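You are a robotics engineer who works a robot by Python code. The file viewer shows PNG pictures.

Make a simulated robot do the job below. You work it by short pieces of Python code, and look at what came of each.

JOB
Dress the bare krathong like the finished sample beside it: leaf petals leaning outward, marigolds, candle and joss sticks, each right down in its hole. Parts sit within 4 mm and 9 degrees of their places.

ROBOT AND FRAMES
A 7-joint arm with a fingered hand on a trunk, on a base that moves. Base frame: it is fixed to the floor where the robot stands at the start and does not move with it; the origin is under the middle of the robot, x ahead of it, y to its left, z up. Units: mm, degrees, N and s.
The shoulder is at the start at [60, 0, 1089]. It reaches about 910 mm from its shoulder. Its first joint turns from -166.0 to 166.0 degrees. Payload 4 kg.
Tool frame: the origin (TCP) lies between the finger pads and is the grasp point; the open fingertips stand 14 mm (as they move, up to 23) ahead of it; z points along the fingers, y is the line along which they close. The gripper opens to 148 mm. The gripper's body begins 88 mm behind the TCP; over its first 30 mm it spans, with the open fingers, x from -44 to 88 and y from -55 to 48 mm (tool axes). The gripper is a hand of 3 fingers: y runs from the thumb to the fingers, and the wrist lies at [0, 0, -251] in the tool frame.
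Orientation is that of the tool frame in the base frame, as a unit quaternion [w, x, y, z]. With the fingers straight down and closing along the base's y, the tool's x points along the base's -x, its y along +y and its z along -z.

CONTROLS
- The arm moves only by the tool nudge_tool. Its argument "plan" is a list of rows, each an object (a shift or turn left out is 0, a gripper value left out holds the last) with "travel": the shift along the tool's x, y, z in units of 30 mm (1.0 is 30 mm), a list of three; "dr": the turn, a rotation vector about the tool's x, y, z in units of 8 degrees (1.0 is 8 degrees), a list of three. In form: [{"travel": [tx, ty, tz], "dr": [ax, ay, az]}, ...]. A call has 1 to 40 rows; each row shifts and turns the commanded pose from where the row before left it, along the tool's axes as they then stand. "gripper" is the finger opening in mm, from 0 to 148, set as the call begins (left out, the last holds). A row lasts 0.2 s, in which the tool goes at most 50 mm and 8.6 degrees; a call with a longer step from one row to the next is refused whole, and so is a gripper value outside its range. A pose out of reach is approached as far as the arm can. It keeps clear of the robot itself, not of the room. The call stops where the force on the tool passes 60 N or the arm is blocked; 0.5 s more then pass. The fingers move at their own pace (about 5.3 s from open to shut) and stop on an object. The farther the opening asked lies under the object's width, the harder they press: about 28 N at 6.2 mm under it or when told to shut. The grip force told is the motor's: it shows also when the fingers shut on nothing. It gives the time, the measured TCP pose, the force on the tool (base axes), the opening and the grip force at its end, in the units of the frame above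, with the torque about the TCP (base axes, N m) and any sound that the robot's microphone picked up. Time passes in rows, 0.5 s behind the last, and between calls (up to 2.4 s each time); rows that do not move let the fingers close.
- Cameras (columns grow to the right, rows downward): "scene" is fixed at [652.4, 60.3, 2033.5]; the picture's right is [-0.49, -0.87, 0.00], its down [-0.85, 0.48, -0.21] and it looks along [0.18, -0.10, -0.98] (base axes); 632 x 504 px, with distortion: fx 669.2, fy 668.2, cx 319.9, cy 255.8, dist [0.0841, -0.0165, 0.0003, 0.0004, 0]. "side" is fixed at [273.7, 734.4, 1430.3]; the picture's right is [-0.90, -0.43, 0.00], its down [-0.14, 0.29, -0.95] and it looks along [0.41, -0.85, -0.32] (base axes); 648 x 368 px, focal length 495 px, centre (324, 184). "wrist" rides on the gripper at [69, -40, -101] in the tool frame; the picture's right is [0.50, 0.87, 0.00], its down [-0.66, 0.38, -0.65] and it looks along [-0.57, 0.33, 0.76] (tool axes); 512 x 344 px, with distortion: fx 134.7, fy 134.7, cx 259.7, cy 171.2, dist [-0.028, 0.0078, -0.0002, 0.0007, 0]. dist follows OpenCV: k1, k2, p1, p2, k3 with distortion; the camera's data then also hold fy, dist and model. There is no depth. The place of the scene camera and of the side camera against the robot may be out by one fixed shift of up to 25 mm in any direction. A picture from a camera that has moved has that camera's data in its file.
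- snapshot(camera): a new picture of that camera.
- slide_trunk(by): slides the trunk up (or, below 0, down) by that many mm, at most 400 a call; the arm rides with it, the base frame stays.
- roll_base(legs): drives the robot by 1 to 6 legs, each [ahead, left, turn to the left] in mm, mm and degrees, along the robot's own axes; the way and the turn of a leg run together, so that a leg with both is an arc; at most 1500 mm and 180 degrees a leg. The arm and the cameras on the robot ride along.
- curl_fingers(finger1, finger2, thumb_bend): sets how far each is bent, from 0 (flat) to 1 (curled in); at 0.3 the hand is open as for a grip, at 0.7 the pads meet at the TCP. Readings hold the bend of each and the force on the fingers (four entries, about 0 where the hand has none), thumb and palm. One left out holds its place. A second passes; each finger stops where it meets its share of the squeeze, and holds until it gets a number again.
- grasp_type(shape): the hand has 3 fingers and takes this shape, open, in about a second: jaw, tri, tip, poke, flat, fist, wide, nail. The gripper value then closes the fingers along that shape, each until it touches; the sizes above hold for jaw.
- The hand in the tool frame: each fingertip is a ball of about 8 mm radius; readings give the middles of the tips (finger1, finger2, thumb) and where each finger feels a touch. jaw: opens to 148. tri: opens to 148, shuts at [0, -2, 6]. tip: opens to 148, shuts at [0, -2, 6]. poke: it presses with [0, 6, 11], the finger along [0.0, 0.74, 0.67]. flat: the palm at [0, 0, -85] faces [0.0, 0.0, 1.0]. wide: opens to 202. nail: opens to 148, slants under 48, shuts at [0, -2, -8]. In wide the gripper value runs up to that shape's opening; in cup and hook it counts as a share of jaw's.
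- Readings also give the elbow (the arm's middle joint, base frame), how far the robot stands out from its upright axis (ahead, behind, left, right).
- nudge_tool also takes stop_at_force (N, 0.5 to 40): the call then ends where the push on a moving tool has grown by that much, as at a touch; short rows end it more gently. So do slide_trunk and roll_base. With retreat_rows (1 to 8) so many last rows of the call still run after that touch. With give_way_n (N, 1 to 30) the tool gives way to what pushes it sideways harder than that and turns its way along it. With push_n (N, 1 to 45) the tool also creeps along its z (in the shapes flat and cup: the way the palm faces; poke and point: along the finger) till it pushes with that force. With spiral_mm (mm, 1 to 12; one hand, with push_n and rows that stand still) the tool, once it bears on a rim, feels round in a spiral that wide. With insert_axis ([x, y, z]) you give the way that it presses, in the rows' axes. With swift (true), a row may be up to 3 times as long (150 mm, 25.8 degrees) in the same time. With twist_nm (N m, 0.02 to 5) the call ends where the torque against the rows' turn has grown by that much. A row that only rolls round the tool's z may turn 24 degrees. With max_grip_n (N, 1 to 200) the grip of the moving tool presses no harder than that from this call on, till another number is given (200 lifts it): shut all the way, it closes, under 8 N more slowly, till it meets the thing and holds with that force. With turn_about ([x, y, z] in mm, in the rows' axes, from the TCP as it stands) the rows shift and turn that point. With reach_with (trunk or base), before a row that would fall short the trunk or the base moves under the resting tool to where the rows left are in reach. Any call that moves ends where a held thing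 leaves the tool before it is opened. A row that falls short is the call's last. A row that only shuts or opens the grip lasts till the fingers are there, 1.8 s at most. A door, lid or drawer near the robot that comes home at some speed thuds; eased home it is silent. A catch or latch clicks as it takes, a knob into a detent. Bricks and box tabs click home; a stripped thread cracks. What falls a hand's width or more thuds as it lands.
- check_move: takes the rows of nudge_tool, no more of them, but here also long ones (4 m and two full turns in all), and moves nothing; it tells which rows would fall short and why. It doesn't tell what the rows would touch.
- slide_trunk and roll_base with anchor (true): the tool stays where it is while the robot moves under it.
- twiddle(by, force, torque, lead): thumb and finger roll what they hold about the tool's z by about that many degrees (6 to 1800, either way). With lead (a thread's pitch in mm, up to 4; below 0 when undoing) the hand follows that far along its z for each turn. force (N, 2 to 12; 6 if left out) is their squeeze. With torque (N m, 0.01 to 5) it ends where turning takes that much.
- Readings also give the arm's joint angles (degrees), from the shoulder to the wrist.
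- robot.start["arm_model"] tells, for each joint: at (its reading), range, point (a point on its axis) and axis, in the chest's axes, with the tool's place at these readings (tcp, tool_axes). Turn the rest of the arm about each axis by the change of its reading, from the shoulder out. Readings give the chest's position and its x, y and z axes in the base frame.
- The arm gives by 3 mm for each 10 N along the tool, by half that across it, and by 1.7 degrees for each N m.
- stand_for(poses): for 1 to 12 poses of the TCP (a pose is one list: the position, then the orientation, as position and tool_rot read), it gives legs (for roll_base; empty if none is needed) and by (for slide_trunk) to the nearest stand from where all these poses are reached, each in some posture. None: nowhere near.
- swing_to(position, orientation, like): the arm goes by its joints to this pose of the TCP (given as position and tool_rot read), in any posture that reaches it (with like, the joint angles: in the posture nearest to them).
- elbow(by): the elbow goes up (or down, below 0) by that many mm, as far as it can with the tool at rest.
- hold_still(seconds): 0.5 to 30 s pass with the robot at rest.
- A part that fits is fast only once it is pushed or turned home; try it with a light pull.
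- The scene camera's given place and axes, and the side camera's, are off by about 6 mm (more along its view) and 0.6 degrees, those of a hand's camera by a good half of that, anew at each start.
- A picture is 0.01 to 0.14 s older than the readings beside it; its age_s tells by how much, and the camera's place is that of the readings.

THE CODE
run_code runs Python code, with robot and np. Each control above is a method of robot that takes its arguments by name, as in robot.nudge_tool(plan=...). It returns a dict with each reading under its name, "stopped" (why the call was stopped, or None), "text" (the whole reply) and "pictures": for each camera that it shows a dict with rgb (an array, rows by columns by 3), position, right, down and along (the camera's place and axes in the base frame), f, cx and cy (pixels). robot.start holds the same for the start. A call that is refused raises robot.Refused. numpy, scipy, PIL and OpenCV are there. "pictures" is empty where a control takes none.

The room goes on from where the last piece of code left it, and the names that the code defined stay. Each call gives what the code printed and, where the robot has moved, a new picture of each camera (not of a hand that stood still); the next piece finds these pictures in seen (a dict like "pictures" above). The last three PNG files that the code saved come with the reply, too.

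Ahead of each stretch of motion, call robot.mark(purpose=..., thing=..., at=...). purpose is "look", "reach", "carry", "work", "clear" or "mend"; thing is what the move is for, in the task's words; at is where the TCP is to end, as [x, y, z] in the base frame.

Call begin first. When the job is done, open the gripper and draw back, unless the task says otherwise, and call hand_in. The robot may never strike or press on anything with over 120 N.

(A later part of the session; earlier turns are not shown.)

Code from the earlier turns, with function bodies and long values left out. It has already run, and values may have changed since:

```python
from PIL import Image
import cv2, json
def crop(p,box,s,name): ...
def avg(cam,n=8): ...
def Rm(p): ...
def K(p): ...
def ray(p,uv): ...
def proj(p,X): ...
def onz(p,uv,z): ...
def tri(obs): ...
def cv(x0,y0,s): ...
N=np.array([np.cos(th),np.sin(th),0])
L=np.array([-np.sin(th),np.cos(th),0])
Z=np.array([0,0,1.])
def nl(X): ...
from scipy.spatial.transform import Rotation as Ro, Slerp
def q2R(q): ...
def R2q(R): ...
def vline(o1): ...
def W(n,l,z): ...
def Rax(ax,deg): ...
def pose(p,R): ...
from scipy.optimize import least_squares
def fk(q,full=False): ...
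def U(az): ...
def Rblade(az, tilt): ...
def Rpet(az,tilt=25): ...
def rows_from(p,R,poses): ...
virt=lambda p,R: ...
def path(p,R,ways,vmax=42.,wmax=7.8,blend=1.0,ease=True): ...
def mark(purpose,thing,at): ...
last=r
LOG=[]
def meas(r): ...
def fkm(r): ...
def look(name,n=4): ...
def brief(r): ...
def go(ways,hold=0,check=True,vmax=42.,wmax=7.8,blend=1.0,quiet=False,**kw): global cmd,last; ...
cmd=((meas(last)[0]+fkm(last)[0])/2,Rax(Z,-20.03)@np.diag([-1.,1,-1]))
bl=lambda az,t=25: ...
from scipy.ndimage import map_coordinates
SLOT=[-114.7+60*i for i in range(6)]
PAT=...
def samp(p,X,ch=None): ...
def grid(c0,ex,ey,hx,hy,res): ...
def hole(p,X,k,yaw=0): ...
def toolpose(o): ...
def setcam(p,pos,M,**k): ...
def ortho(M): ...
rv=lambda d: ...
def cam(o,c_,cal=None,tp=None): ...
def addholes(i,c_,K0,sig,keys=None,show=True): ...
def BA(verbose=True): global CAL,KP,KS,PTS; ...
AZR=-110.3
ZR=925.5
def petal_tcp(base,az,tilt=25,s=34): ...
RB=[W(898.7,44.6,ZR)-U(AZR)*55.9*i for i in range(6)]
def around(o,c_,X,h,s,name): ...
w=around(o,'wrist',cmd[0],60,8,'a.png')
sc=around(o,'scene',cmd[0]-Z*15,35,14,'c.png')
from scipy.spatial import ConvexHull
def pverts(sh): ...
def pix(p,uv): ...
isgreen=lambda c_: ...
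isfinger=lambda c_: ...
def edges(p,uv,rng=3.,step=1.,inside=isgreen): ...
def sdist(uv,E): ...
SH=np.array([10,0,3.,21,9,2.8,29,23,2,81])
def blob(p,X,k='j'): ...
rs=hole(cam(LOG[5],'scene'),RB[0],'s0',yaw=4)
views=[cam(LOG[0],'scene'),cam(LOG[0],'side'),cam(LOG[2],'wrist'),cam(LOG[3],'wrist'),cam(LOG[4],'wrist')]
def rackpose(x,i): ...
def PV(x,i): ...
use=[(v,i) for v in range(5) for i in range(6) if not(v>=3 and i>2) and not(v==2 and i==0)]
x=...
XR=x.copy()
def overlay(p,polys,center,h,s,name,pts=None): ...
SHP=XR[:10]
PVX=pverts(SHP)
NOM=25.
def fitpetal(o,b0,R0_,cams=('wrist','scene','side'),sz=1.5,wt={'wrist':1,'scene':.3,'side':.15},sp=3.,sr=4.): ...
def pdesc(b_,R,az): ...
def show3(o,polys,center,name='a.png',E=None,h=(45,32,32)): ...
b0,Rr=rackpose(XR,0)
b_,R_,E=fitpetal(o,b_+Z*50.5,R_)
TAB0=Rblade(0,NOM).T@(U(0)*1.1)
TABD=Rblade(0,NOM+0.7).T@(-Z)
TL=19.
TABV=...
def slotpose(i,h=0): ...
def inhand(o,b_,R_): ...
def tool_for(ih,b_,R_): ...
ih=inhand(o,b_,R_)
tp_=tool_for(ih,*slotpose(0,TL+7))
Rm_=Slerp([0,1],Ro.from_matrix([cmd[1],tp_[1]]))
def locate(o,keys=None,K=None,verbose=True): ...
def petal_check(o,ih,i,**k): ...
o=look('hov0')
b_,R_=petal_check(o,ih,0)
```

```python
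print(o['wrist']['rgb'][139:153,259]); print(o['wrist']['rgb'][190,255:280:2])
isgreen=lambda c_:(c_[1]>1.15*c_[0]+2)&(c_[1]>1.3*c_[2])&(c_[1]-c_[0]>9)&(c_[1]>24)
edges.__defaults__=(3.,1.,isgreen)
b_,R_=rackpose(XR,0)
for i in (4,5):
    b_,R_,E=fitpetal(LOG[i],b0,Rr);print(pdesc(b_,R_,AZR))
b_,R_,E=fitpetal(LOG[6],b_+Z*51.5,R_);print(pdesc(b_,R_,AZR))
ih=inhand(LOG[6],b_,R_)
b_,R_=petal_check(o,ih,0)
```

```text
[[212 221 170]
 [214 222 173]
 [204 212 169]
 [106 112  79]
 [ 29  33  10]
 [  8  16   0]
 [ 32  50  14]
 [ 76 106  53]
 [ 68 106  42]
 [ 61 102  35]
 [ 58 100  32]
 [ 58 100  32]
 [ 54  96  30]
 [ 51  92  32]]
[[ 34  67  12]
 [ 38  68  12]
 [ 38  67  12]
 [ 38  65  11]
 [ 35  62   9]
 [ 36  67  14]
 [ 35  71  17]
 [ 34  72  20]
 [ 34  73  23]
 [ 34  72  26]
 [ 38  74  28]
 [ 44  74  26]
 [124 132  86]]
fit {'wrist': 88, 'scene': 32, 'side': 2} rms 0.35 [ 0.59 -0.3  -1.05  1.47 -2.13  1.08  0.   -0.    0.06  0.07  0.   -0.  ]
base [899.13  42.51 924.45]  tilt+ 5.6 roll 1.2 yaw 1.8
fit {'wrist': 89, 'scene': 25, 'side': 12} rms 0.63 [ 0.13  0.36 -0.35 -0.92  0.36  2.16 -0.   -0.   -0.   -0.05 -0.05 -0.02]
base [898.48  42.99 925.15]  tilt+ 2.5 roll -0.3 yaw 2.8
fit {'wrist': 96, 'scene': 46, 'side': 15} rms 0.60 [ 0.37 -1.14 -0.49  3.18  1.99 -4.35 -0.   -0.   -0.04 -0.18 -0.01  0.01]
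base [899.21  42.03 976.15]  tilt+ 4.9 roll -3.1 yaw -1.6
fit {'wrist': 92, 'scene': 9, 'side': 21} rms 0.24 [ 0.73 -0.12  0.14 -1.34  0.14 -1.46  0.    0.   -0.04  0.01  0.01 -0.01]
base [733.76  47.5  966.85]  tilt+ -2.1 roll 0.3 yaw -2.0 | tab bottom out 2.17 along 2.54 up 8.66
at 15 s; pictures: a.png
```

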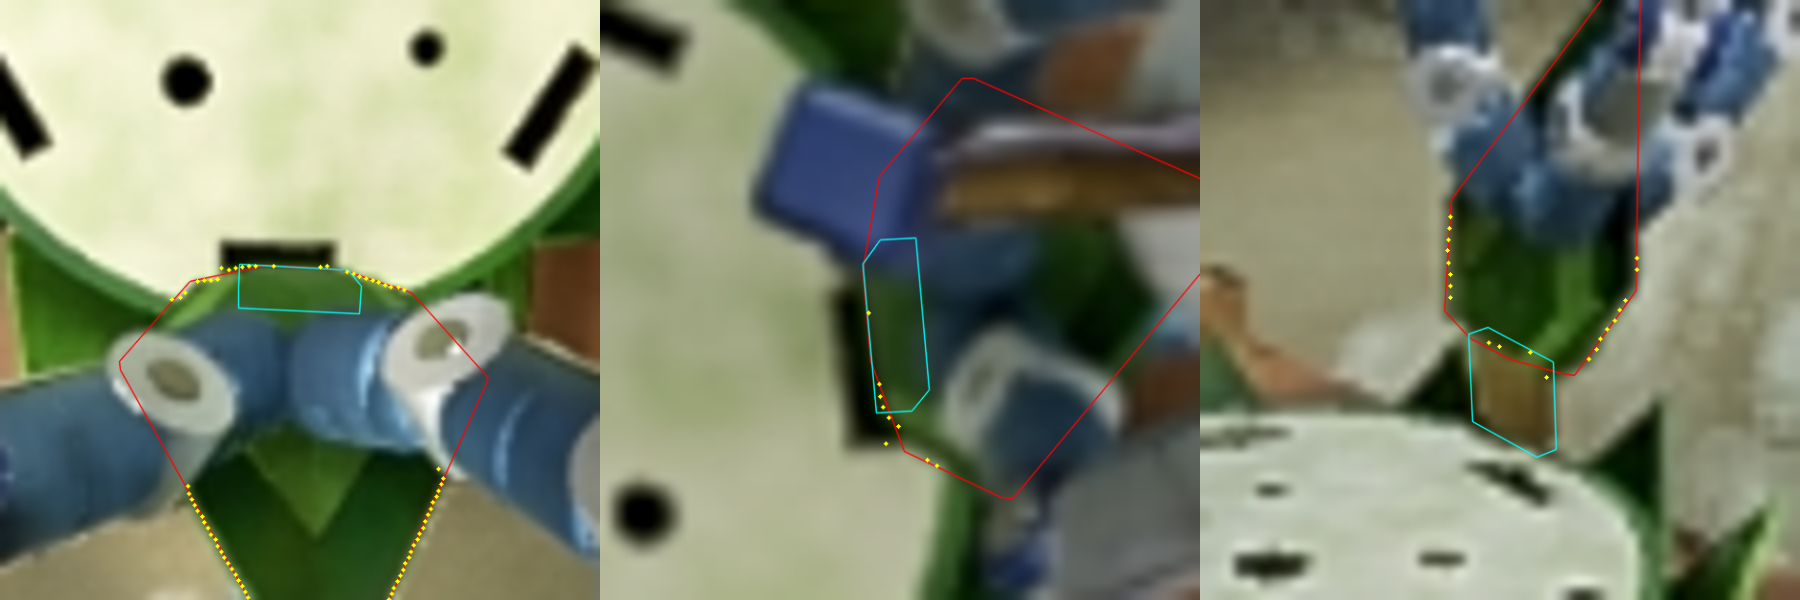

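```python
def resync(r,off=None):
    global cmd
    p=(meas(r)[0]+fkm(r)[0])/2-(0 if off is None else off);cmd=(np.r_[cmd[0][:2],p[2]],cmd[1])
def insert_petal(o,b_,R_,i,f=2.5):
    ih=inhand(o,b_,R_);off=o['tp'][0]-cmd[0];dR=cmd[1]@o['tp'][1].T
    T=lambda h,v:(lambda t:(t[0]-off,dR@t[1],v))(tool_for(ih,*slotpose(i,h)))
    r=go([T(TL+4,2.5),T(TL-4,1.3),T(2,4),T(-2,1.3)],stop_at_force=f,blend=.5,wmax=2)
    z=(meas(r)[0][2]+fkm(r)[0][2])/2;print('base height over the disc: %.1f'%(z-tool_for(ih,*slotpose(i,0))[0][2]))
    if r['stopped']:resync(r,off)
    return ih
R_=Rax(Z,0.7)@R_
ih=insert_petal(o,b_,R_,0)
o=look('in0',2);locate(o);b_,R_=petal_check(o,ih,0)
```

```text
t 18.3 stop stopped in row 15: the force on the tool changed by as much as was asked; the commanded pose now lies on the row's line, as far along as the tool got nl [724.63  38.27 975.2 ] meas-cmd [-0.77 -0.89  1.45] rot [-0.16  0.1  -0.01] F [0.75 0.58 0.4 ] T [-0.01 -0.04  0.  ] w 9.2 ff 16.3 [12.4, 18.5, 0.2, 0.0, 11.0, 0.0]
  tips [[6.4, 3.0, 4.0], [-11.5, 5.6, 5.2], [-0.5, -8.2, 3.9]] q [-1.9, 27.2, -33.5, 105.1, 39.0, 66.2, -18.3] elbow [ 489.48  118.94 1374.5 ] chest z 1088.4
  >> touch: [[2.2, 4.0, 5.7], [-6.4, 4.7, 4.7], [-3.0, -5.0, 4.3]]
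  >> joints allow a turn about the tool's z of: [210.0, -170.0]
  >> stopped in row 15: the force on the tool changed by as much as was asked; the commanded pose now lies on the row's line, as far along as the tool got
base height over the disc: -1.1
locate ['candle', 'jL', 'jM', 'jR', 'mL', 'mR', 's1', 's2', 's3', 's4', 's5'] rms 0.78 [ 0.94 -0.35  0.46] [ 0.   -0.    0.01] tp-cmd [ 0.53 -0.73  1.26]
fit {'wrist': 101, 'scene': 20, 'side': 19} rms 0.28 [ 0.38 -0.36 -0.38 -0.49 -1.63  0.1  -0.   -0.   -0.02 -0.11 -0.02 -0.02]
base [730.46  49.63 938.44]  tilt+ 0.8 roll 1.6 yaw 0.1 | tab bottom out -0.59 along -0.44 up -19.82
at 18 s; pictures: scene, wrist, side, a.png
```

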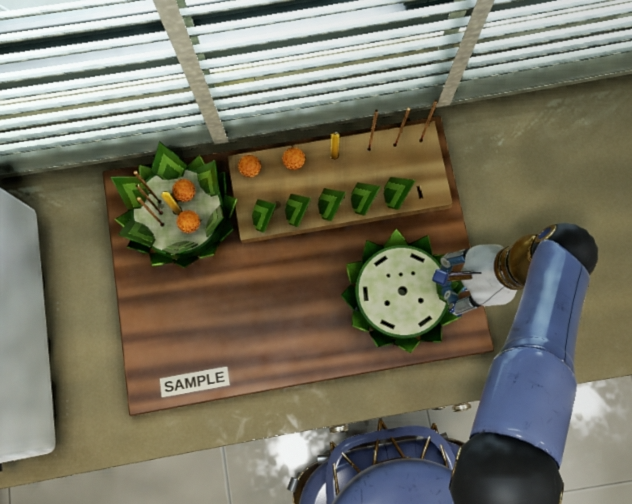

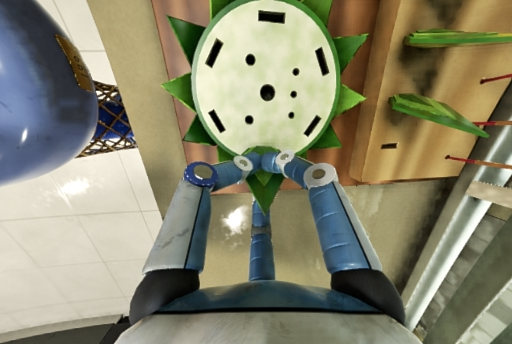

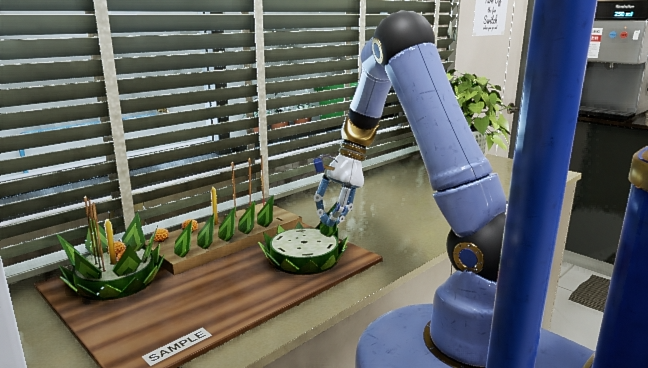

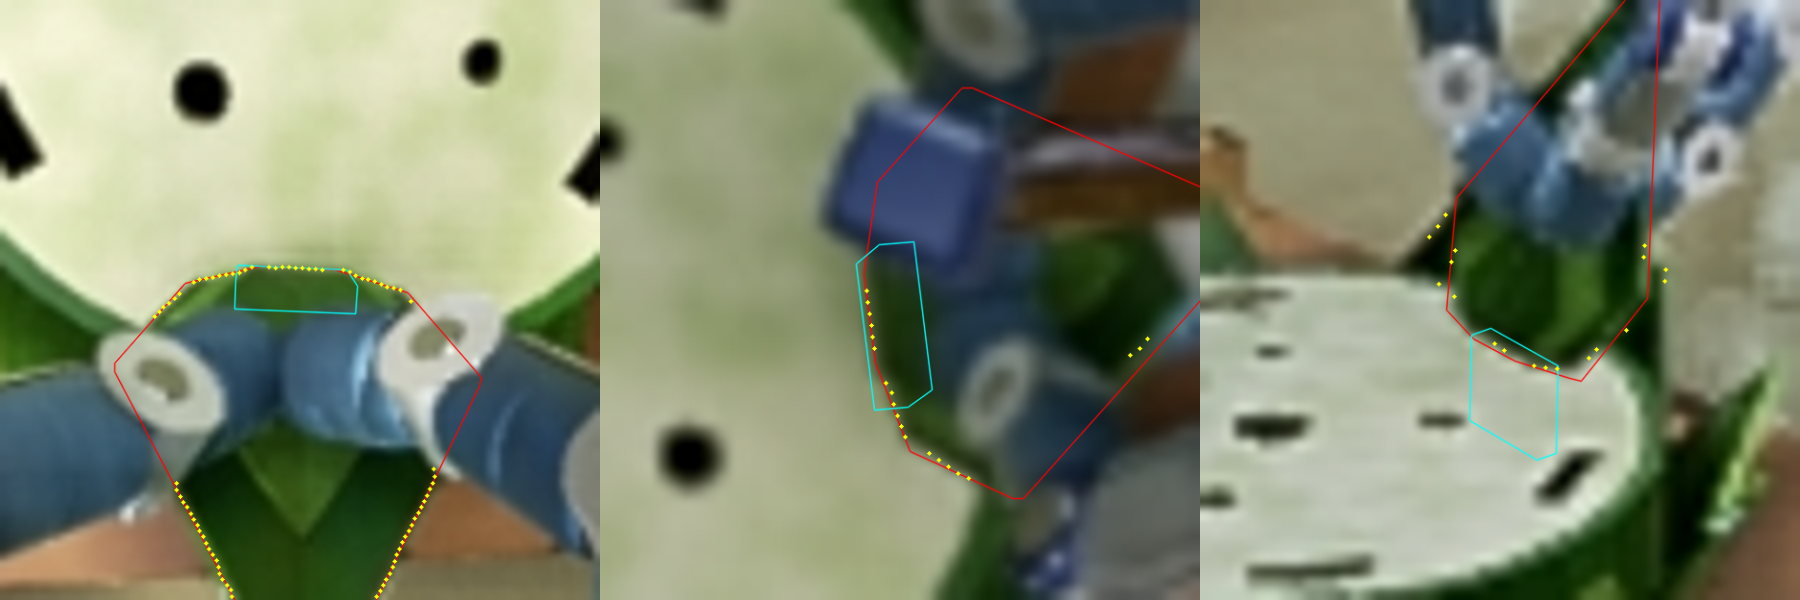

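```python
def hand_spheres(opening):
    rt=8+opening/2;S=[]
    for az in (30,150,270):
        kr=42+(rt-8)*.62
        J=[(40,-82,11),(kr,-34,12),(rt+15,-7,11),(rt,6,9)]
        for a_,b__ in zip(J,J[1:]):
            for t in np.linspace(0,1,5):
                r_,z_,q=np.array(a_)*(1-t)+np.array(b__)*t;S.append([*(U(az)*r_)[:2],z_,q])
    for az in range(0,360,30):S+=[[*(U(az)*33)[:2],-100,17]]
    S+=[[0,0,-100,17],[0,0,-135,42],[0,0,-170,40],[0,0,-210,48],[0,0,-251,55],[74,-43,-110,22],[50,-29,-120,12]]
    return np.array(S)
def petal_cloud(b_,R_,tab=False):
    pts=[[x_*(19+9.5*s_/22 if s_<22 else 28.5*(82-s_)/60),0,-s_] for s_ in np.r_[0:83:5.46] for x_ in np.linspace(-1,1,9)]
    if tab:pts+=list(TABV)
    return b_+np.array(pts)@R_.T
def line(a_,b__,n=30): return np.linspace(a_,b__,n)
OB={'p%d'%i:(petal_cloud(*rackpose(XR,i)),2.5) for i in range(1,6)}
OB['k0']=(petal_cloud(PTS['s0'],Rblade(SLOT[0],29)),2.5)
for j in '123':OB['j'+j]=(line(PTS['j%sbase'%j],PTS['j%stop'%j]),2.5)
OB['candle']=(line(PTS['candle_base'],PTS['candle_top']+Z*5),6)
for k in('m1','m2'):OB[k]=(PTS[k][None],19)
OB['disc']=(np.array([KP+U(a_)*r_-Z*3 for a_ in range(0,360,6) for r_ in np.r_[0:101:7]]),3)
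OB['rack']=(np.array([W(n_,l_,ZR-3) for n_ in np.r_[872:1030:8] for l_ in np.r_[-5:352:8]]),3)
SC=W(934.5,446.5,940.5)
OB['sample']=(np.vstack([petal_cloud(SC+U(AZR+90+60*i)*60,Rblade(AZR+90+60*i,25)) for i in range(6)]+[line(SC+L*27+N*d,SC+L*27+N*d+Z*143) for d in(-20,0,20)]+[line(SC,SC+Z*100)]),3)
OB['blind']=(np.array([W(1062,l_,z_) for l_ in np.r_[-200:500:15] for z_ in np.r_[930:1400:15]]),0)
from scipy.spatial.distance import cdist
def clearance(ps,opening,held=None,skip=(),start=None):
    S=hand_spheres(opening)
    if held is not None:S=np.vstack([S,held])
    res={};prev=start or cmd
    for n_,(p,R) in enumerate(ps):
        sl=Slerp([0,1],Ro.from_matrix([prev[1],R]))
        for t in (.25,.5,.75,1):
            C=prev[0]*(1-t)+p*t+S[:,:3]@sl(t).as_matrix().T
            for k,(X,q) in OB.items():
                if k in skip:continue
                d=(cdist(C,X).min(1)-S[:,3]).min()-q
                if d<res.get(k,(30,))[0]:res[k]=(round(float(d),1),n_)
        prev=(p,R)
    print('clearance (%d rows)'%len(ps),res);return min([v[0] for v in res.values()]+[30])
def go(ways,hold=0,pre=0,check=True,vmax=42.,wmax=7.8,blend=1.0,quiet=False,clear=None,**kw):
    global cmd,last
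    ps=path(cmd[0],cmd[1],ways,vmax,wmax,blend) if ways else []
    end=ps[-1] if ps else cmd
    if clear is not None and clearance(ps,*clear)<1: raise RuntimeError('too close')
    rows=rows_from(cmd[0],cmd[1],[cmd]*pre+ps+[end]*hold)
    if check and ps:
        c_=robot.check_move(plan=rows if len(rows)<=40 else rows_from(*cmd,ps[1::2]+[end]))['text']
        if not c_.startswith('every row'): raise RuntimeError(c_)
    for i in range(0,len(rows),40):
        r=robot.nudge_tool(plan=rows[i:i+40],**kw)
        if r['stopped']:break
    last=r;cmd=(end[0].copy(),end[1].copy())
    if not quiet or r['stopped']: brief(r)
    return r
def sync(o,f=1.):
    global cmd
    cmd=(cmd[0]+f*(o['tp'][0]-cmd[0]),cmd[1])
def release_petal(i):
    az=SLOT[i];e=cmd[0]+bl(az,28)*66
    mark('clear','leaf petal',e)
    go([(e,cmd[1])],pre=1,vmax=25,gripper=32,quiet=True)
    OB['k%d'%i]=(petal_cloud(PTS['s%d'%i],Rblade(az,29)),2.5)
def turn(R1,R2,f,daz):
    Ra=Rax(Z,daz)@R1;return Rax(Z,daz*(f-1))@Slerp([0,1],Ro.from_matrix([Ra,R2]))(f).as_matrix()
def reach_petal(j,daz,up=15):
    g=petal_tcp(rackpose(XR,j)[0]+L*1.1-Z*.7,AZR);Rp=Rpet(AZR);pre=g+bl(AZR,29)*68
    mark('reach','leaf petal',g)
    ways=[(cmd[0]*(1-f)+pre*f+Z*up,turn(cmd[1],Rp,h,daz)) for f,h in((.15,.2),(.5,.55),(.85,.9))]+[(pre,Rp),(g+bl(AZR,29)*12,Rp,22),(g,Rp,12)]
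    go(ways,clear=(32,))
sync(o,.7)
release_petal(0)
reach_petal(1,5)
o=look('at5',2);locate(o);b_,R_,E=fitpetal(o,*rackpose(XR,1));print(pdesc(b_,R_,AZR),nl(o['tp'][0]-b_))
```

```text
clearance (10 rows) {'k0': (10.6, 0), 'p1': (6.0, 8), 'p2': (19.7, 9), 'rack': (12.5, 9)}
t 23.1 stop None nl [897.12  87.35 962.9 ] meas-cmd [-1.4   1.98  0.45] rot [ 0.13 -0.13 -0.06] F [-0.67  0.4   0.6 ] T [0.02 0.01 0.01] w 31.3 ff 0.0 [0.1, 0.0, 0.0, 0.0, 0.1, 0.1]
  tips [[20.2, 11.8, 5.4], [-20.2, 12.6, 5.9], [0.9, -23.7, 6.6]] q [1.7, 55.3, -27.0, 56.4, 45.8, 84.3, 0.7] elbow [ 604.21  106.86 1253.3 ] chest z 1088.4
  >> joints allow a turn about the tool's z of: [180.0, -210.0]
locate ['candle', 'jL', 'jM', 'jR', 'mL', 'mR', 's2', 's3', 's4', 's5'] rms 0.97 [ 0.89 -1.01 -0.12] [-0.   -0.01 -0.  ] tp-cmd [-0.5   1.61  0.26]
fit {'wrist': 75, 'scene': 41, 'side': 6} rms 0.23 [ 0.33  0.15  0.06  0.07 -0.35  0.39  0.    0.   -0.05  0.08  0.01  0.  ]
base [899.01  98.43 925.56]  tilt+ 3.6 roll 0.3 yaw 1.6 [ -0.98 -11.46  37.15]
at 23 s; pictures: scene, wrist, side
```

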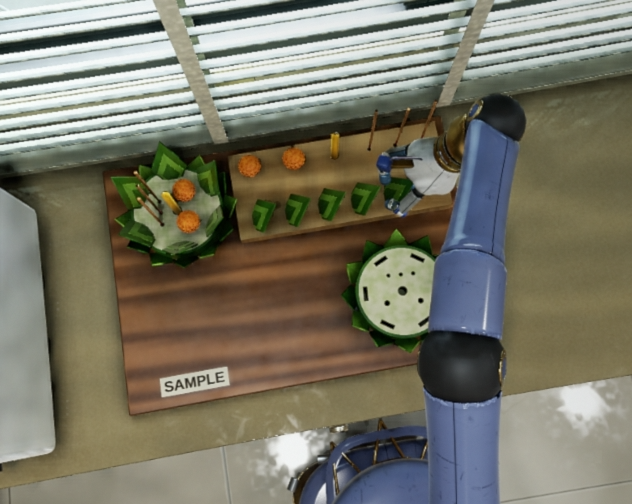

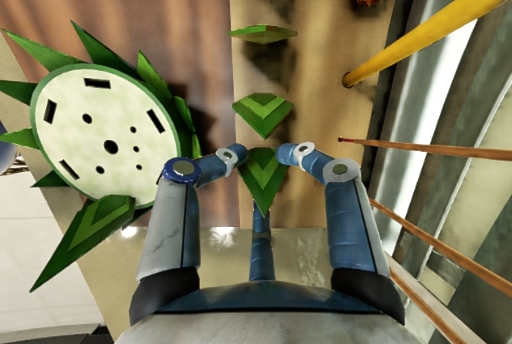

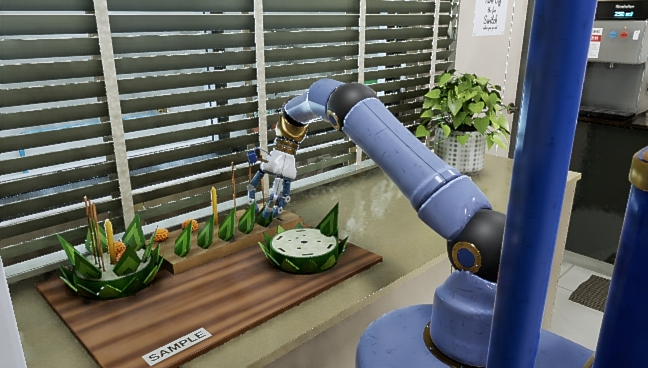

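```python
def carry_petal(j,i,daz,b_,R_,top=0):
    global o
    go([],hold=1,gripper=0,max_grip_n=16)
    o=look('grip',2);locate(o,verbose=False);b_,R_,E=fitpetal(o,b_,R_,cams=('wrist',),sz=.4);print(pdesc(b_,R_,AZR))
    assert min(np.array(last['finger forces'])[[0,1,4]])>4
    ih=inhand(o,b_,R_);del OB['p%d'%j]
    t=tool_for(ih,*slotpose(i,TL+7));mark('carry','leaf petal',tool_for(ih,*slotpose(i))[0])
    a_=cmd[0]+Z*27;e=t[0]+Z*(12+top);m=np.r_[a_[:2],max(e[2],a_[2]+20)]
    ways=[(a_,cmd[1],9)]+[(m*(1-f)+e*f+Z*dz,turn(cmd[1],t[1],h,daz)) for f,h,dz in ((.12,.08,-5),(.55,.55,4),(.92,.95,0))]+[(t[0]+Z*8,t[1],30),(t[0],t[1],14)]
    held=np.c_[petal_cloud(*ih,tab=True),np.full(len(petal_cloud(*ih,tab=True)),2)]
    ps=path(*cmd,ways);assert clearance(ps[4:],10,held,start=ps[3])>2
    go(ways)
    o=look('hov');locate(o);return petal_check(o,ih,i)
b_,R_=carry_petal(1,1,55,b_,R_)
```

```text
t 25.0 stop None nl [897.83  86.85 962.7 ] meas-cmd [-0.7   1.49  0.25] rot [-0.03 -0.04 -0.1 ] F [-0.76  0.05 -0.2 ] T [-0.03  0.02 -0.06] w 8.1 ff 15.6 [10.6, 15.8, 0.0, 0.0, 12.8, 0.0]
  tips [[7.3, 1.6, 2.8], [-9.8, 6.5, 5.8], [-0.4, -7.3, 3.2]] q [1.8, 55.3, -27.1, 56.3, 45.8, 84.3, 0.7] elbow [ 604.21  106.86 1253.3 ] chest z 1088.4
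  >> mean force: [-0.28, -0.23, 0.09]
  >> touch: [[2.6, 1.5, 2.4], [-5.5, 5.1, 5.9], [-1.6, -4.4, 3.9]]
  >> joints allow a turn about the tool's z of: [180.0, -210.0]
fit {'wrist': 91} rms 0.34 [ 0.54  0.58 -0.06 -3.23  2.75  3.32  0.   -0.  ]
base [899.32  99.15 925.49]  tilt+ -0.4 roll -1.3 yaw 4.9
clearance (8 rows) {'p2': (11.2, 0), 'rack': (16.8, 0), 'disc': (5.1, 7), 'k0': (23.4, 7)}
t 27.9 stop None nl [ 793.46   61.98 1002.6 ] meas-cmd [-0.65 -0.84  0.41] rot [0.09 0.27 0.27] F [-0.06 -0.44 -0.1 ] T [ 0.01 -0.01 -0.03] w 7.6 ff 15.5 [11.5, 17.8, 0.0, 0.1, 14.5, 0.0]
  tips [[5.6, 3.1, 2.6], [-10.9, 4.7, 6.0], [-0.4, -7.3, 3.2]] q [1.9, 48.1, -23.9, 62.2, 26.5, 98.2, -45.0] elbow [ 577.95  109.17 1289.4 ] chest z 1088.4
  >> touch: [[2.1, 3.2, 6.2], [-7.2, 3.0, 5.8], [-2.5, -4.4, 3.8]]
  >> joints allow a turn about the tool's z of: [230.0, -140.0]
locate ['candle', 'jL', 'jM', 'jR', 'mL', 'mR', 's2', 's3', 's4', 's5'] rms 0.69 [ 0.36 -0.77  0.31] [ 0.    0.01 -0.  ] tp-cmd [-0.3  -1.19  0.9 ]
fit {'wrist': 99, 'scene': 28, 'side': 43} rms 0.35 [-0.36  1.24  0.38  1.81  4.96 -6.8   0.    0.   -0.08  0.07  0.08 -0.01]
base [783.66  73.06 966.59]  tilt+ 5.3 roll -3.1 yaw -6.6 | tab bottom out -2.52 along -1.92 up 8.33
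at 28 s; pictures: scene, wrist, side, a.png
```

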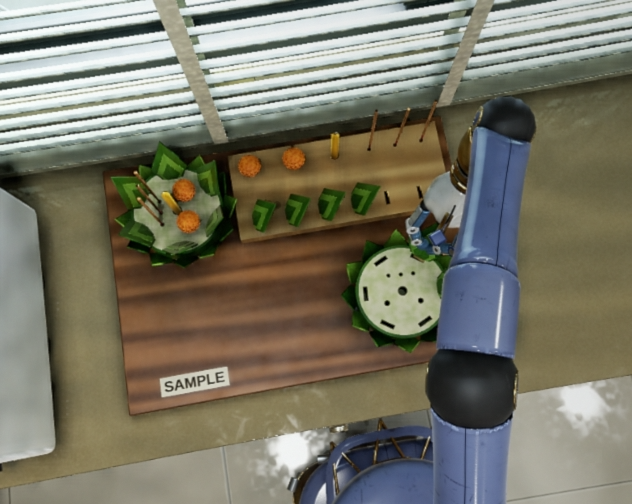

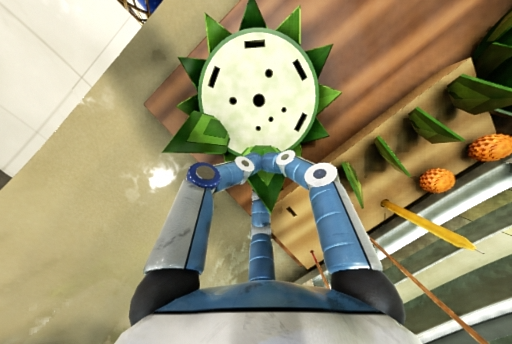

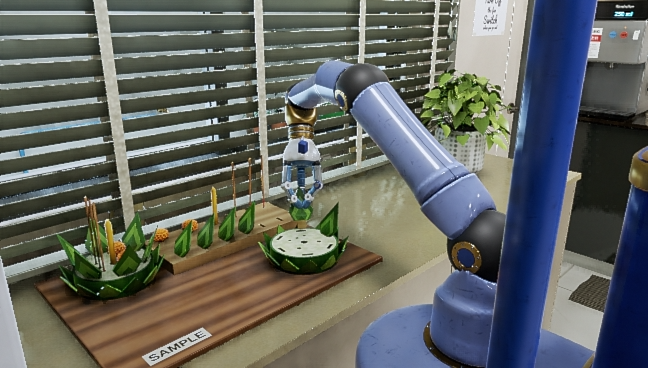

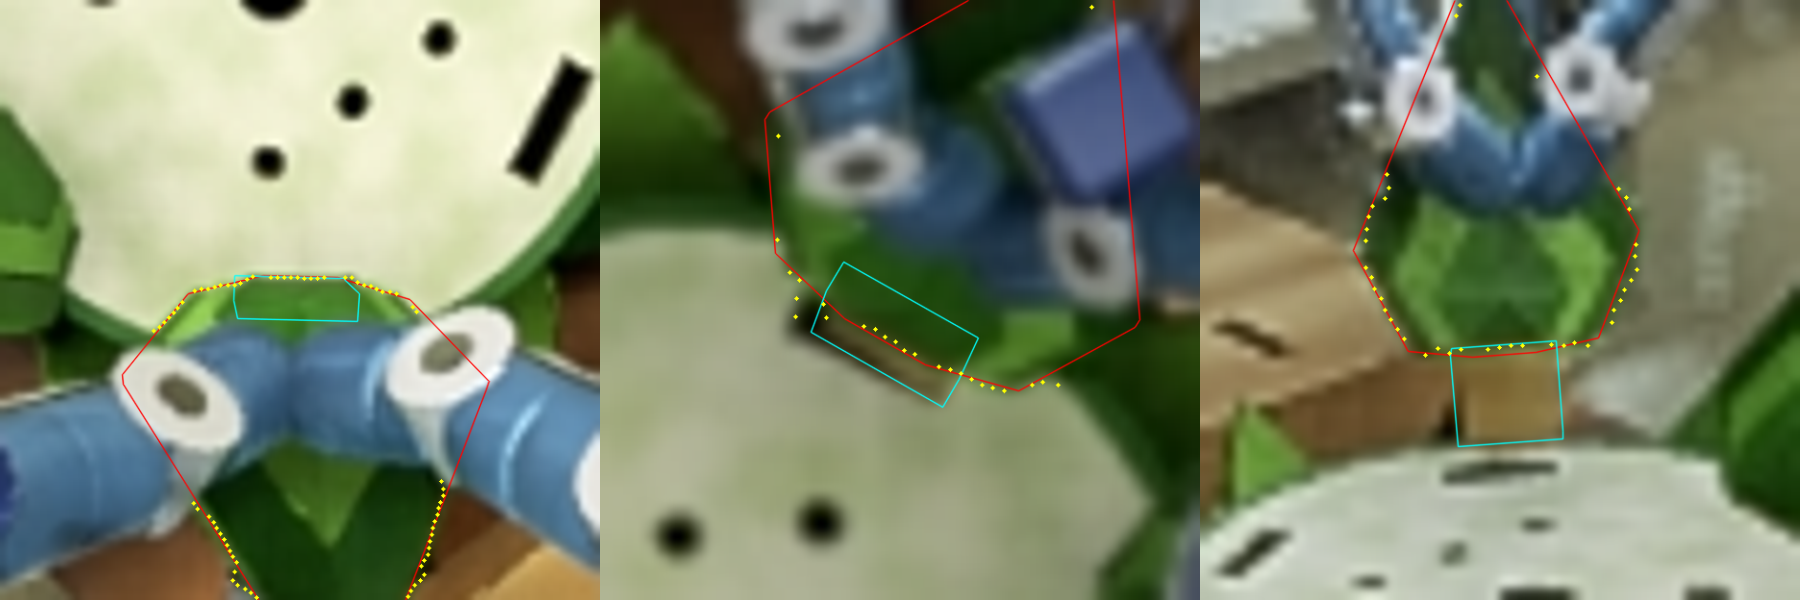

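```python
ims=[np.array(Image.fromarray(l['wrist']['rgb']).crop((230,135,300,225)).resize((700,900),Image.BICUBIC)) for l in LOG[-2:]]
Image.fromarray(np.hstack(ims)).save('a.png')
g=samp(cam(o,'scene'),grid(PTS['s1']+Z*8,U(SLOT[1]-90),-U(SLOT[1]),30,20,.1));Image.fromarray(np.clip(g*1.5,0,255).astype(np.uint8)).save('b.png')
```

```text
at 28 s; pictures: a.png, b.png
```

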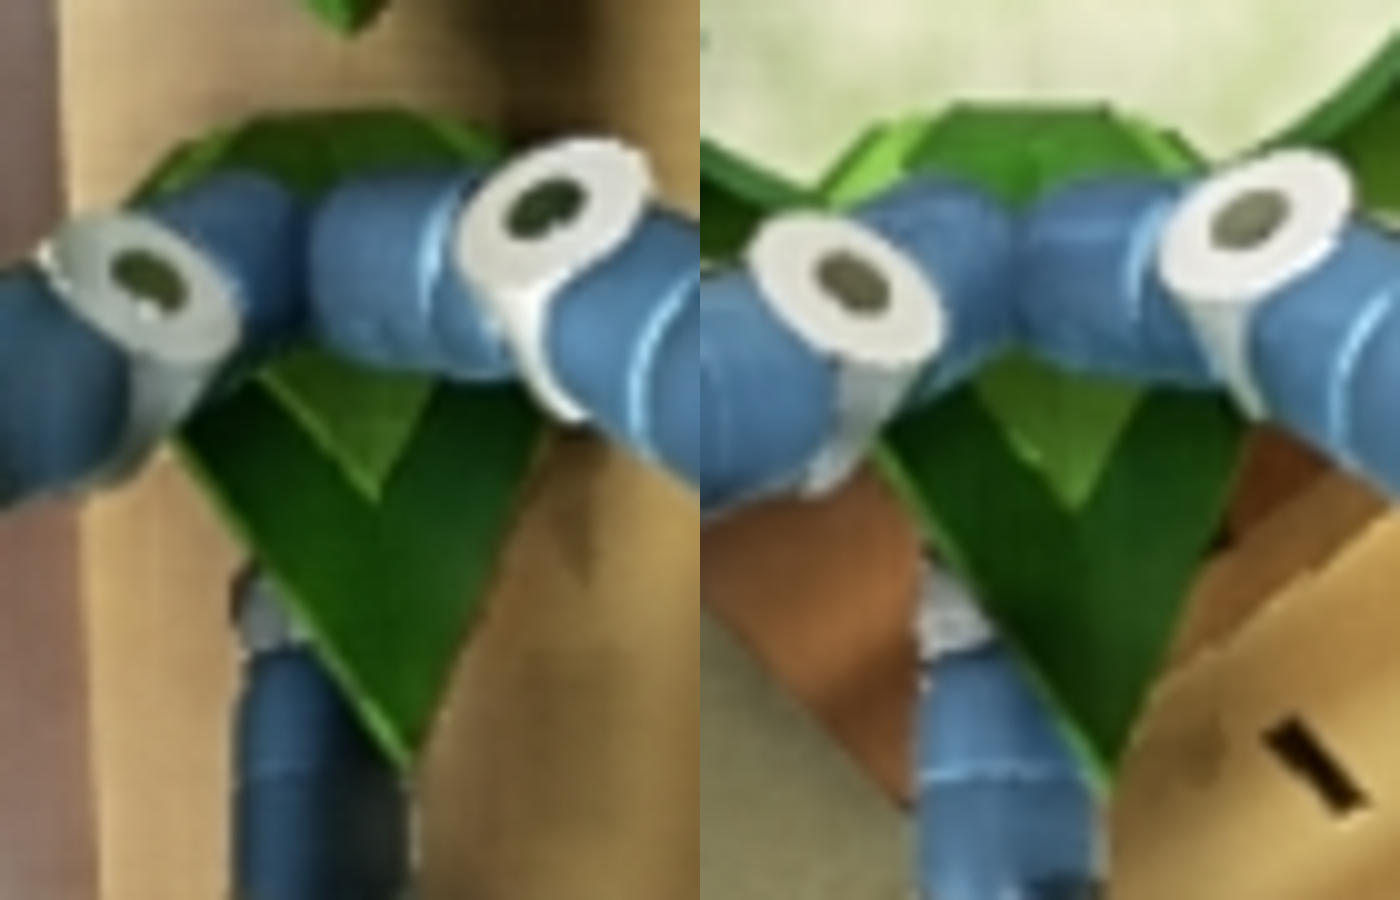

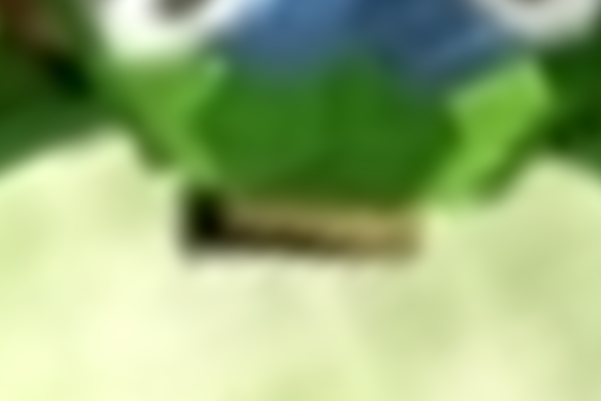

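```python
R_=Rax(np.cross(Z,U(SLOT[1])),-0.8)@R_
ih=insert_petal(o,b_,R_,1)
o=look('in1',2);locate(o);b_,R_=petal_check(o,ih,1)
```

```text
t 30.8 stop stopped in row 12: the force on the tool changed by as much as was asked; the commanded pose now lies on the row's line, as far along as the tool got nl [795.03  62.64 992.4 ] meas-cmd [ 1.52 -1.2  18.81] rot [-0.22  0.09 -0.26] F [-0.68 -0.77 -0.1 ] T [-0.03 -0.   -0.04] w 7.8 ff 15.5 [0.0, 15.1, 0.0, 0.0, 15.9, 0.1]
  tips [[6.8, 1.5, 3.4], [-10.9, 4.7, 6.0], [-0.4, -7.3, 3.2]] q [0.9, 45.3, -22.8, 67.7, 24.8, 91.5, -51.9] elbow [ 570.82  114.08 1300.8 ] chest z 1088.4
  >> touch: [-, [-7.3, 3.6, 5.8], [-1.4, -3.9, 3.8]]
  >> joints allow a turn about the tool's z of: [240.0, -170.0]
  >> stopped in row 12: the force on the tool changed by as much as was asked; the commanded pose now lies on the row's line, as far along as the tool got
base height over the disc: 16.2
locate ['candle', 'jL', 'jM', 'jR', 'mL', 'mR', 's2', 's3', 's4', 's5'] rms 0.59 [ 0.13  0.15 -0.04] [-0.   -0.01  0.01] tp-cmd [ 1.25 -0.45  0.97]
fit {'wrist': 102, 'scene': 38, 'side': 43} rms 0.31 [-1.38  1.03 -0.01  3.34  1.26  3.19  0.   -0.   -0.03 -0.04  0.07 -0.08]
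base [785.08  74.35 955.46]  tilt+ 3.8 roll 0.8 yaw 2.7 | tab bottom out -1.57 along 1.33 up -2.84
at 31 s; pictures: scene, wrist, side, a.png
```

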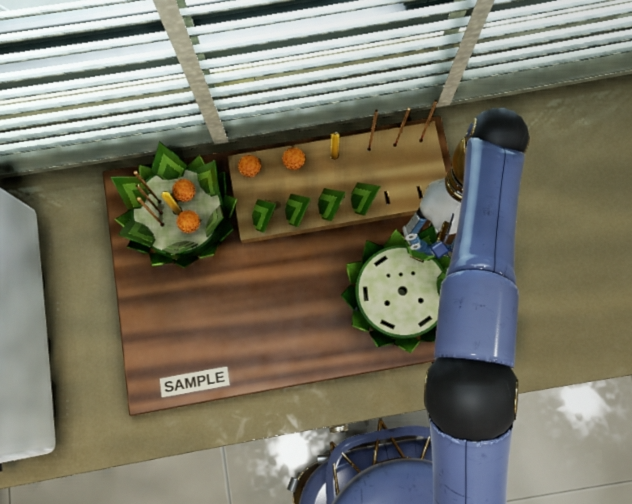

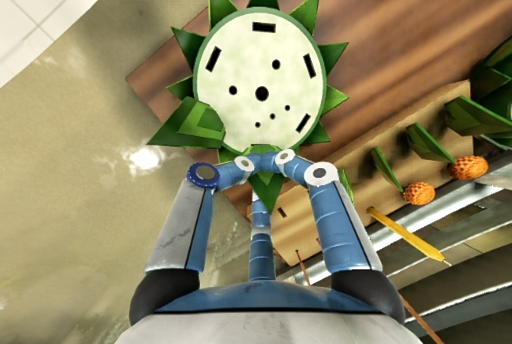

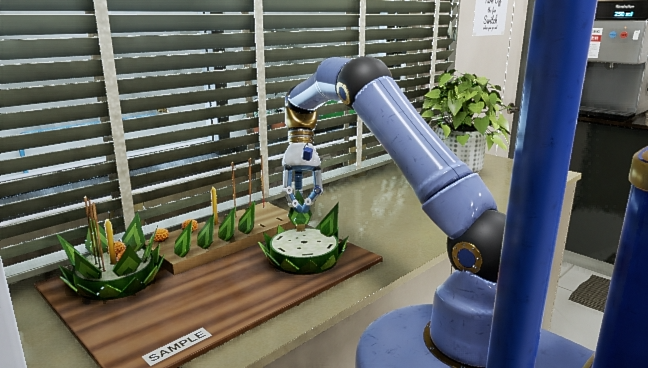

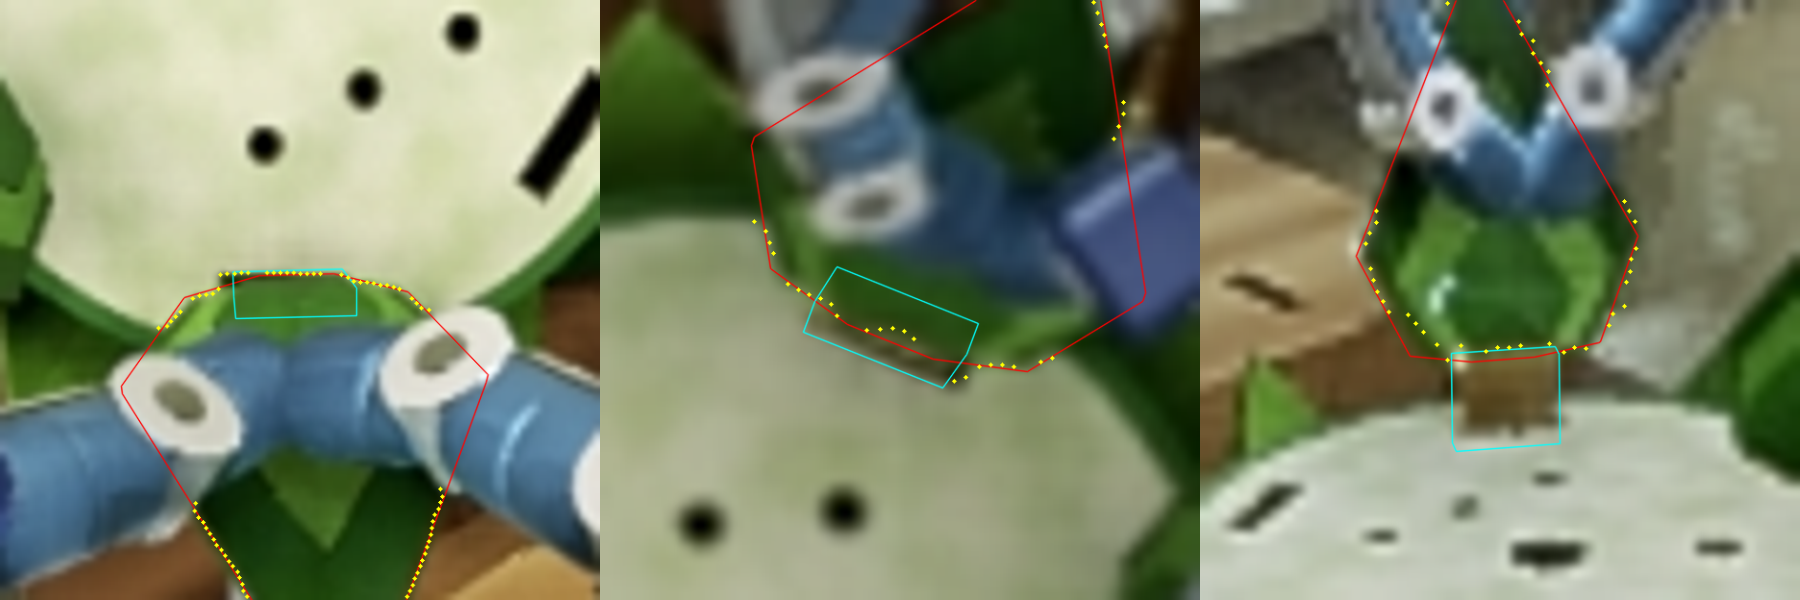

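```python
go([(cmd[0]+W(-1.6,-0.7,0.8),cmd[1])],blend=.2)
o=look('in1b',2);locate(o)
def tabinfo(o,ih,i):
    p,R=o['tp'];b_,R_=p+R@ih[0],R@ih[1];az=SLOT[i]+KS[0];tb=b_+R_@(TAB0+TABD*TL)-PTS['s%d'%i]
    print('as held:',pdesc(b_,R_,az),'| tab bottom out %.2f along %.2f up %.2f'%(tb@U(az),tb@U(az+90),tb[2]));return b_,R_
b_,R_=tabinfo(o,ih,1)
def cmpw(ls,name='a.png'):
    Image.fromarray(np.hstack([np.array(Image.fromarray(l['wrist']['rgb']).crop((230,135,300,225)).resize((560,720),Image.BICUBIC)) for l in ls])).save(name)
cmpw(LOG[-3:])
g=samp(cam(o,'scene'),grid(PTS['s1'],U(SLOT[1]-90),-U(SLOT[1]),30,20,.1));Image.fromarray(np.clip(g*1.5,0,255).astype(np.uint8)).save('b.png')
```

```text
t 31.5 stop None nl [793.33  62.35 993.2 ] meas-cmd [ 1.42 -0.78  0.58] rot [-0.21 -0.07 -0.29] F [ 0.7  -0.18 -0.5 ] T [-0.04 -0.07 -0.01] w 7.8 ff 15.5 [0.0, 15.1, 0.0, 0.0, 15.2, 0.0]
  tips [[6.8, 1.5, 3.4], [-10.6, 6.3, 6.6], [-0.4, -7.3, 3.2]] q [0.8, 44.8, -22.9, 68.5, 24.7, 91.2, -52.1] elbow [ 570.01  115.17 1303.3 ] chest z 1088.4
  >> touch: [-, [-7.6, 2.8, 5.4], [-2.0, -3.7, 3.3]]
  >> joints allow a turn about the tool's z of: [240.0, -170.0]
locate ['candle', 'jL', 'jM', 'jR', 'mL', 'mR', 's2', 's3', 's4', 's5'] rms 0.63 [-0.2  -0.37  0.37] [0.   0.   0.08] tp-cmd [ 0.73 -0.27  1.49]
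as held: base [784.67  73.33 956.78]  tilt+ 0.3 roll 0.0 yaw -0.4 | tab bottom out -0.13 along -0.04 up -1.48
at 31 s; pictures: scene, wrist, side, a.png, b.png
```

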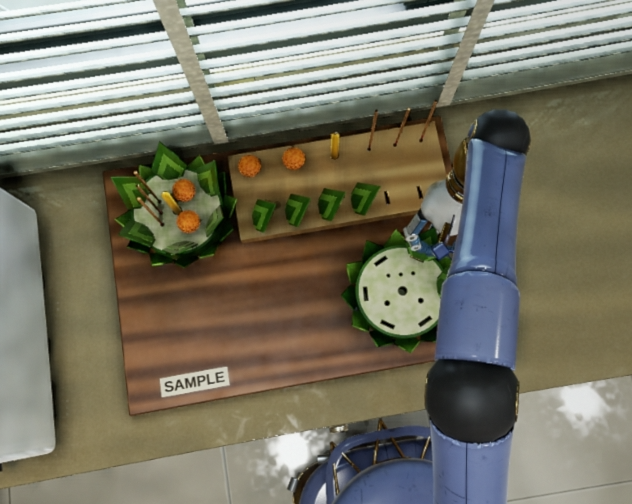

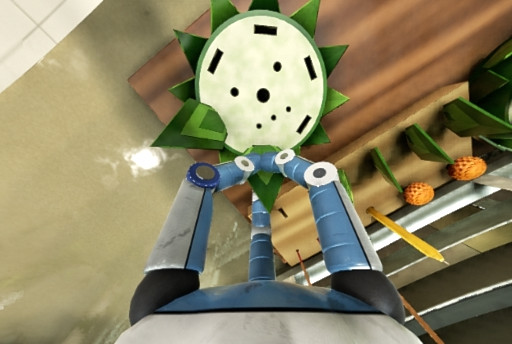

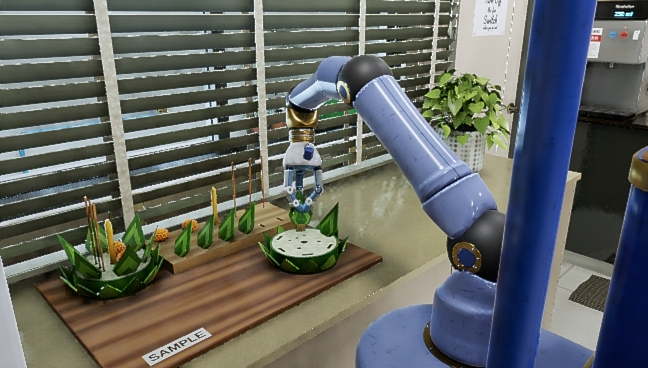

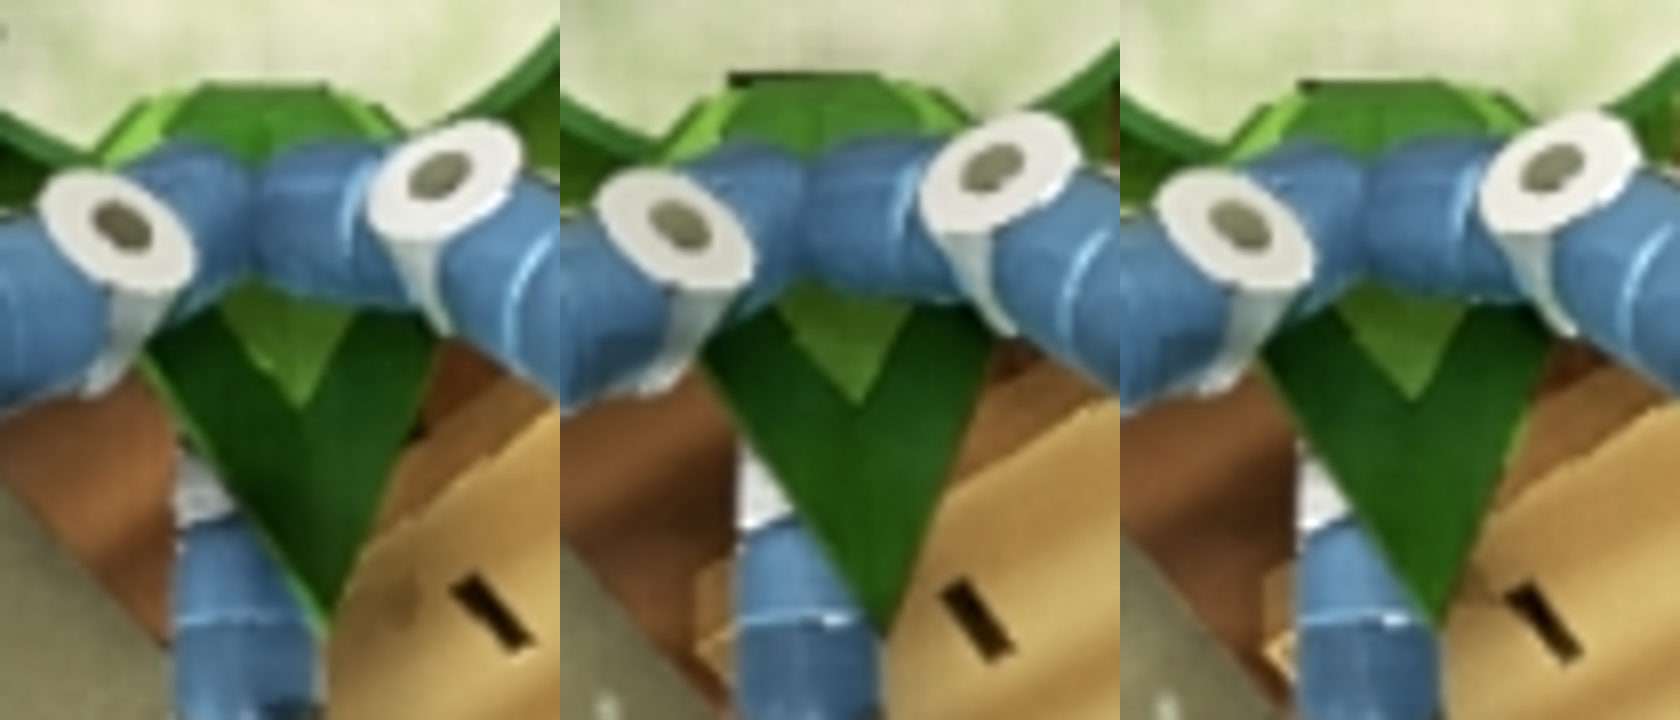

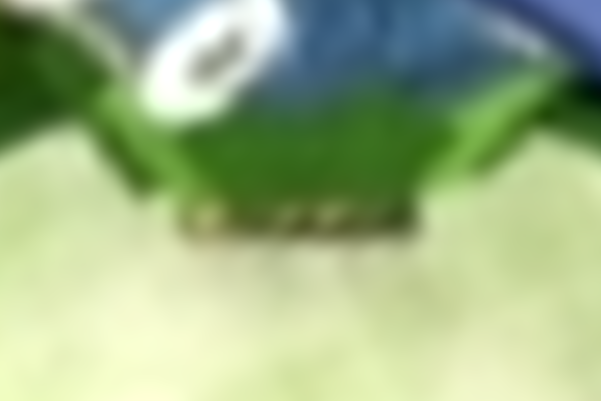

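```python
def rot_about(p,R,c0,Rr): return c0+Rr@(p-c0),Rr@R
off=o['tp'][0]-cmd[0]
p1,R1=rot_about(cmd[0],cmd[1],b_-off,Rax(Z,-1.8))
r=go([(p1-Z*1,R1,1.3),(p1-Z*5,R1,1.3),(p1-Z*16,R1,4),(p1-Z*20,R1,1.3)],stop_at_force=2.5,blend=.5,wmax=2)
if r['stopped']:resync(r)
o=look('in1c',2);locate(o);tabinfo(o,ih,1);b_,R_=petal_check(o,ih,1)
```

```text
t 34.3 stop stopped in row 11: the force on the tool changed by as much as was asked; the commanded pose now lies on the row's line, as far along as the tool got nl [794.01  61.64 976.6 ] meas-cmd [ 2.43 -1.26  3.98] rot [-0.25 -0.02 -0.06] F [ 0.29 -0.22  1.6 ] T [ 0.01  0.01 -0.03] w 7.8 ff 15.4 [0.1, 14.9, 0.0, 0.0, 16.5, 0.0]
  tips [[6.8, 1.5, 3.4], [-11.3, 5.8, 6.0], [-0.4, -7.3, 3.2]] q [1.0, 45.8, -22.6, 70.0, 25.4, 88.7, -51.4] elbow [ 573.42  115.42 1300.3 ] chest z 1088.4
  >> touch: [-, [-6.9, 3.1, 6.2], [-1.4, -4.2, 4.2]]
  >> joints allow a turn about the tool's z of: [240.0, -170.0]
  >> stopped in row 11: the force on the tool changed by as much as was asked; the commanded pose now lies on the row's line, as far along as the tool got
locate ['candle', 'jL', 'jM', 'jR', 'mL', 'mR', 's2', 's3', 's4', 's5'] rms 0.66 [ 0.12 -0.38 -0.13] [-0.01  0.   -0.  ] tp-cmd [ 1.95 -0.37 -0.06]
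as held: base [785.83  73.16 938.78]  tilt+ 0.2 roll -0.1 yaw -2.1 | tab bottom out 0.92 along 0.44 up -19.48
fit {'wrist': 98, 'scene': 53, 'side': 43} rms 0.21 [-1.08  0.43  0.11  2.44 -0.01  4.18  0.    0.   -0.02  0.14  0.1  -0.01]
base [784.67  73.21 938.89]  tilt+ 2.3 roll 1.3 yaw 2.1 | tab bottom out -0.72 along 0.33 up -19.40
at 34 s; pictures: scene, wrist, side, a.png
```

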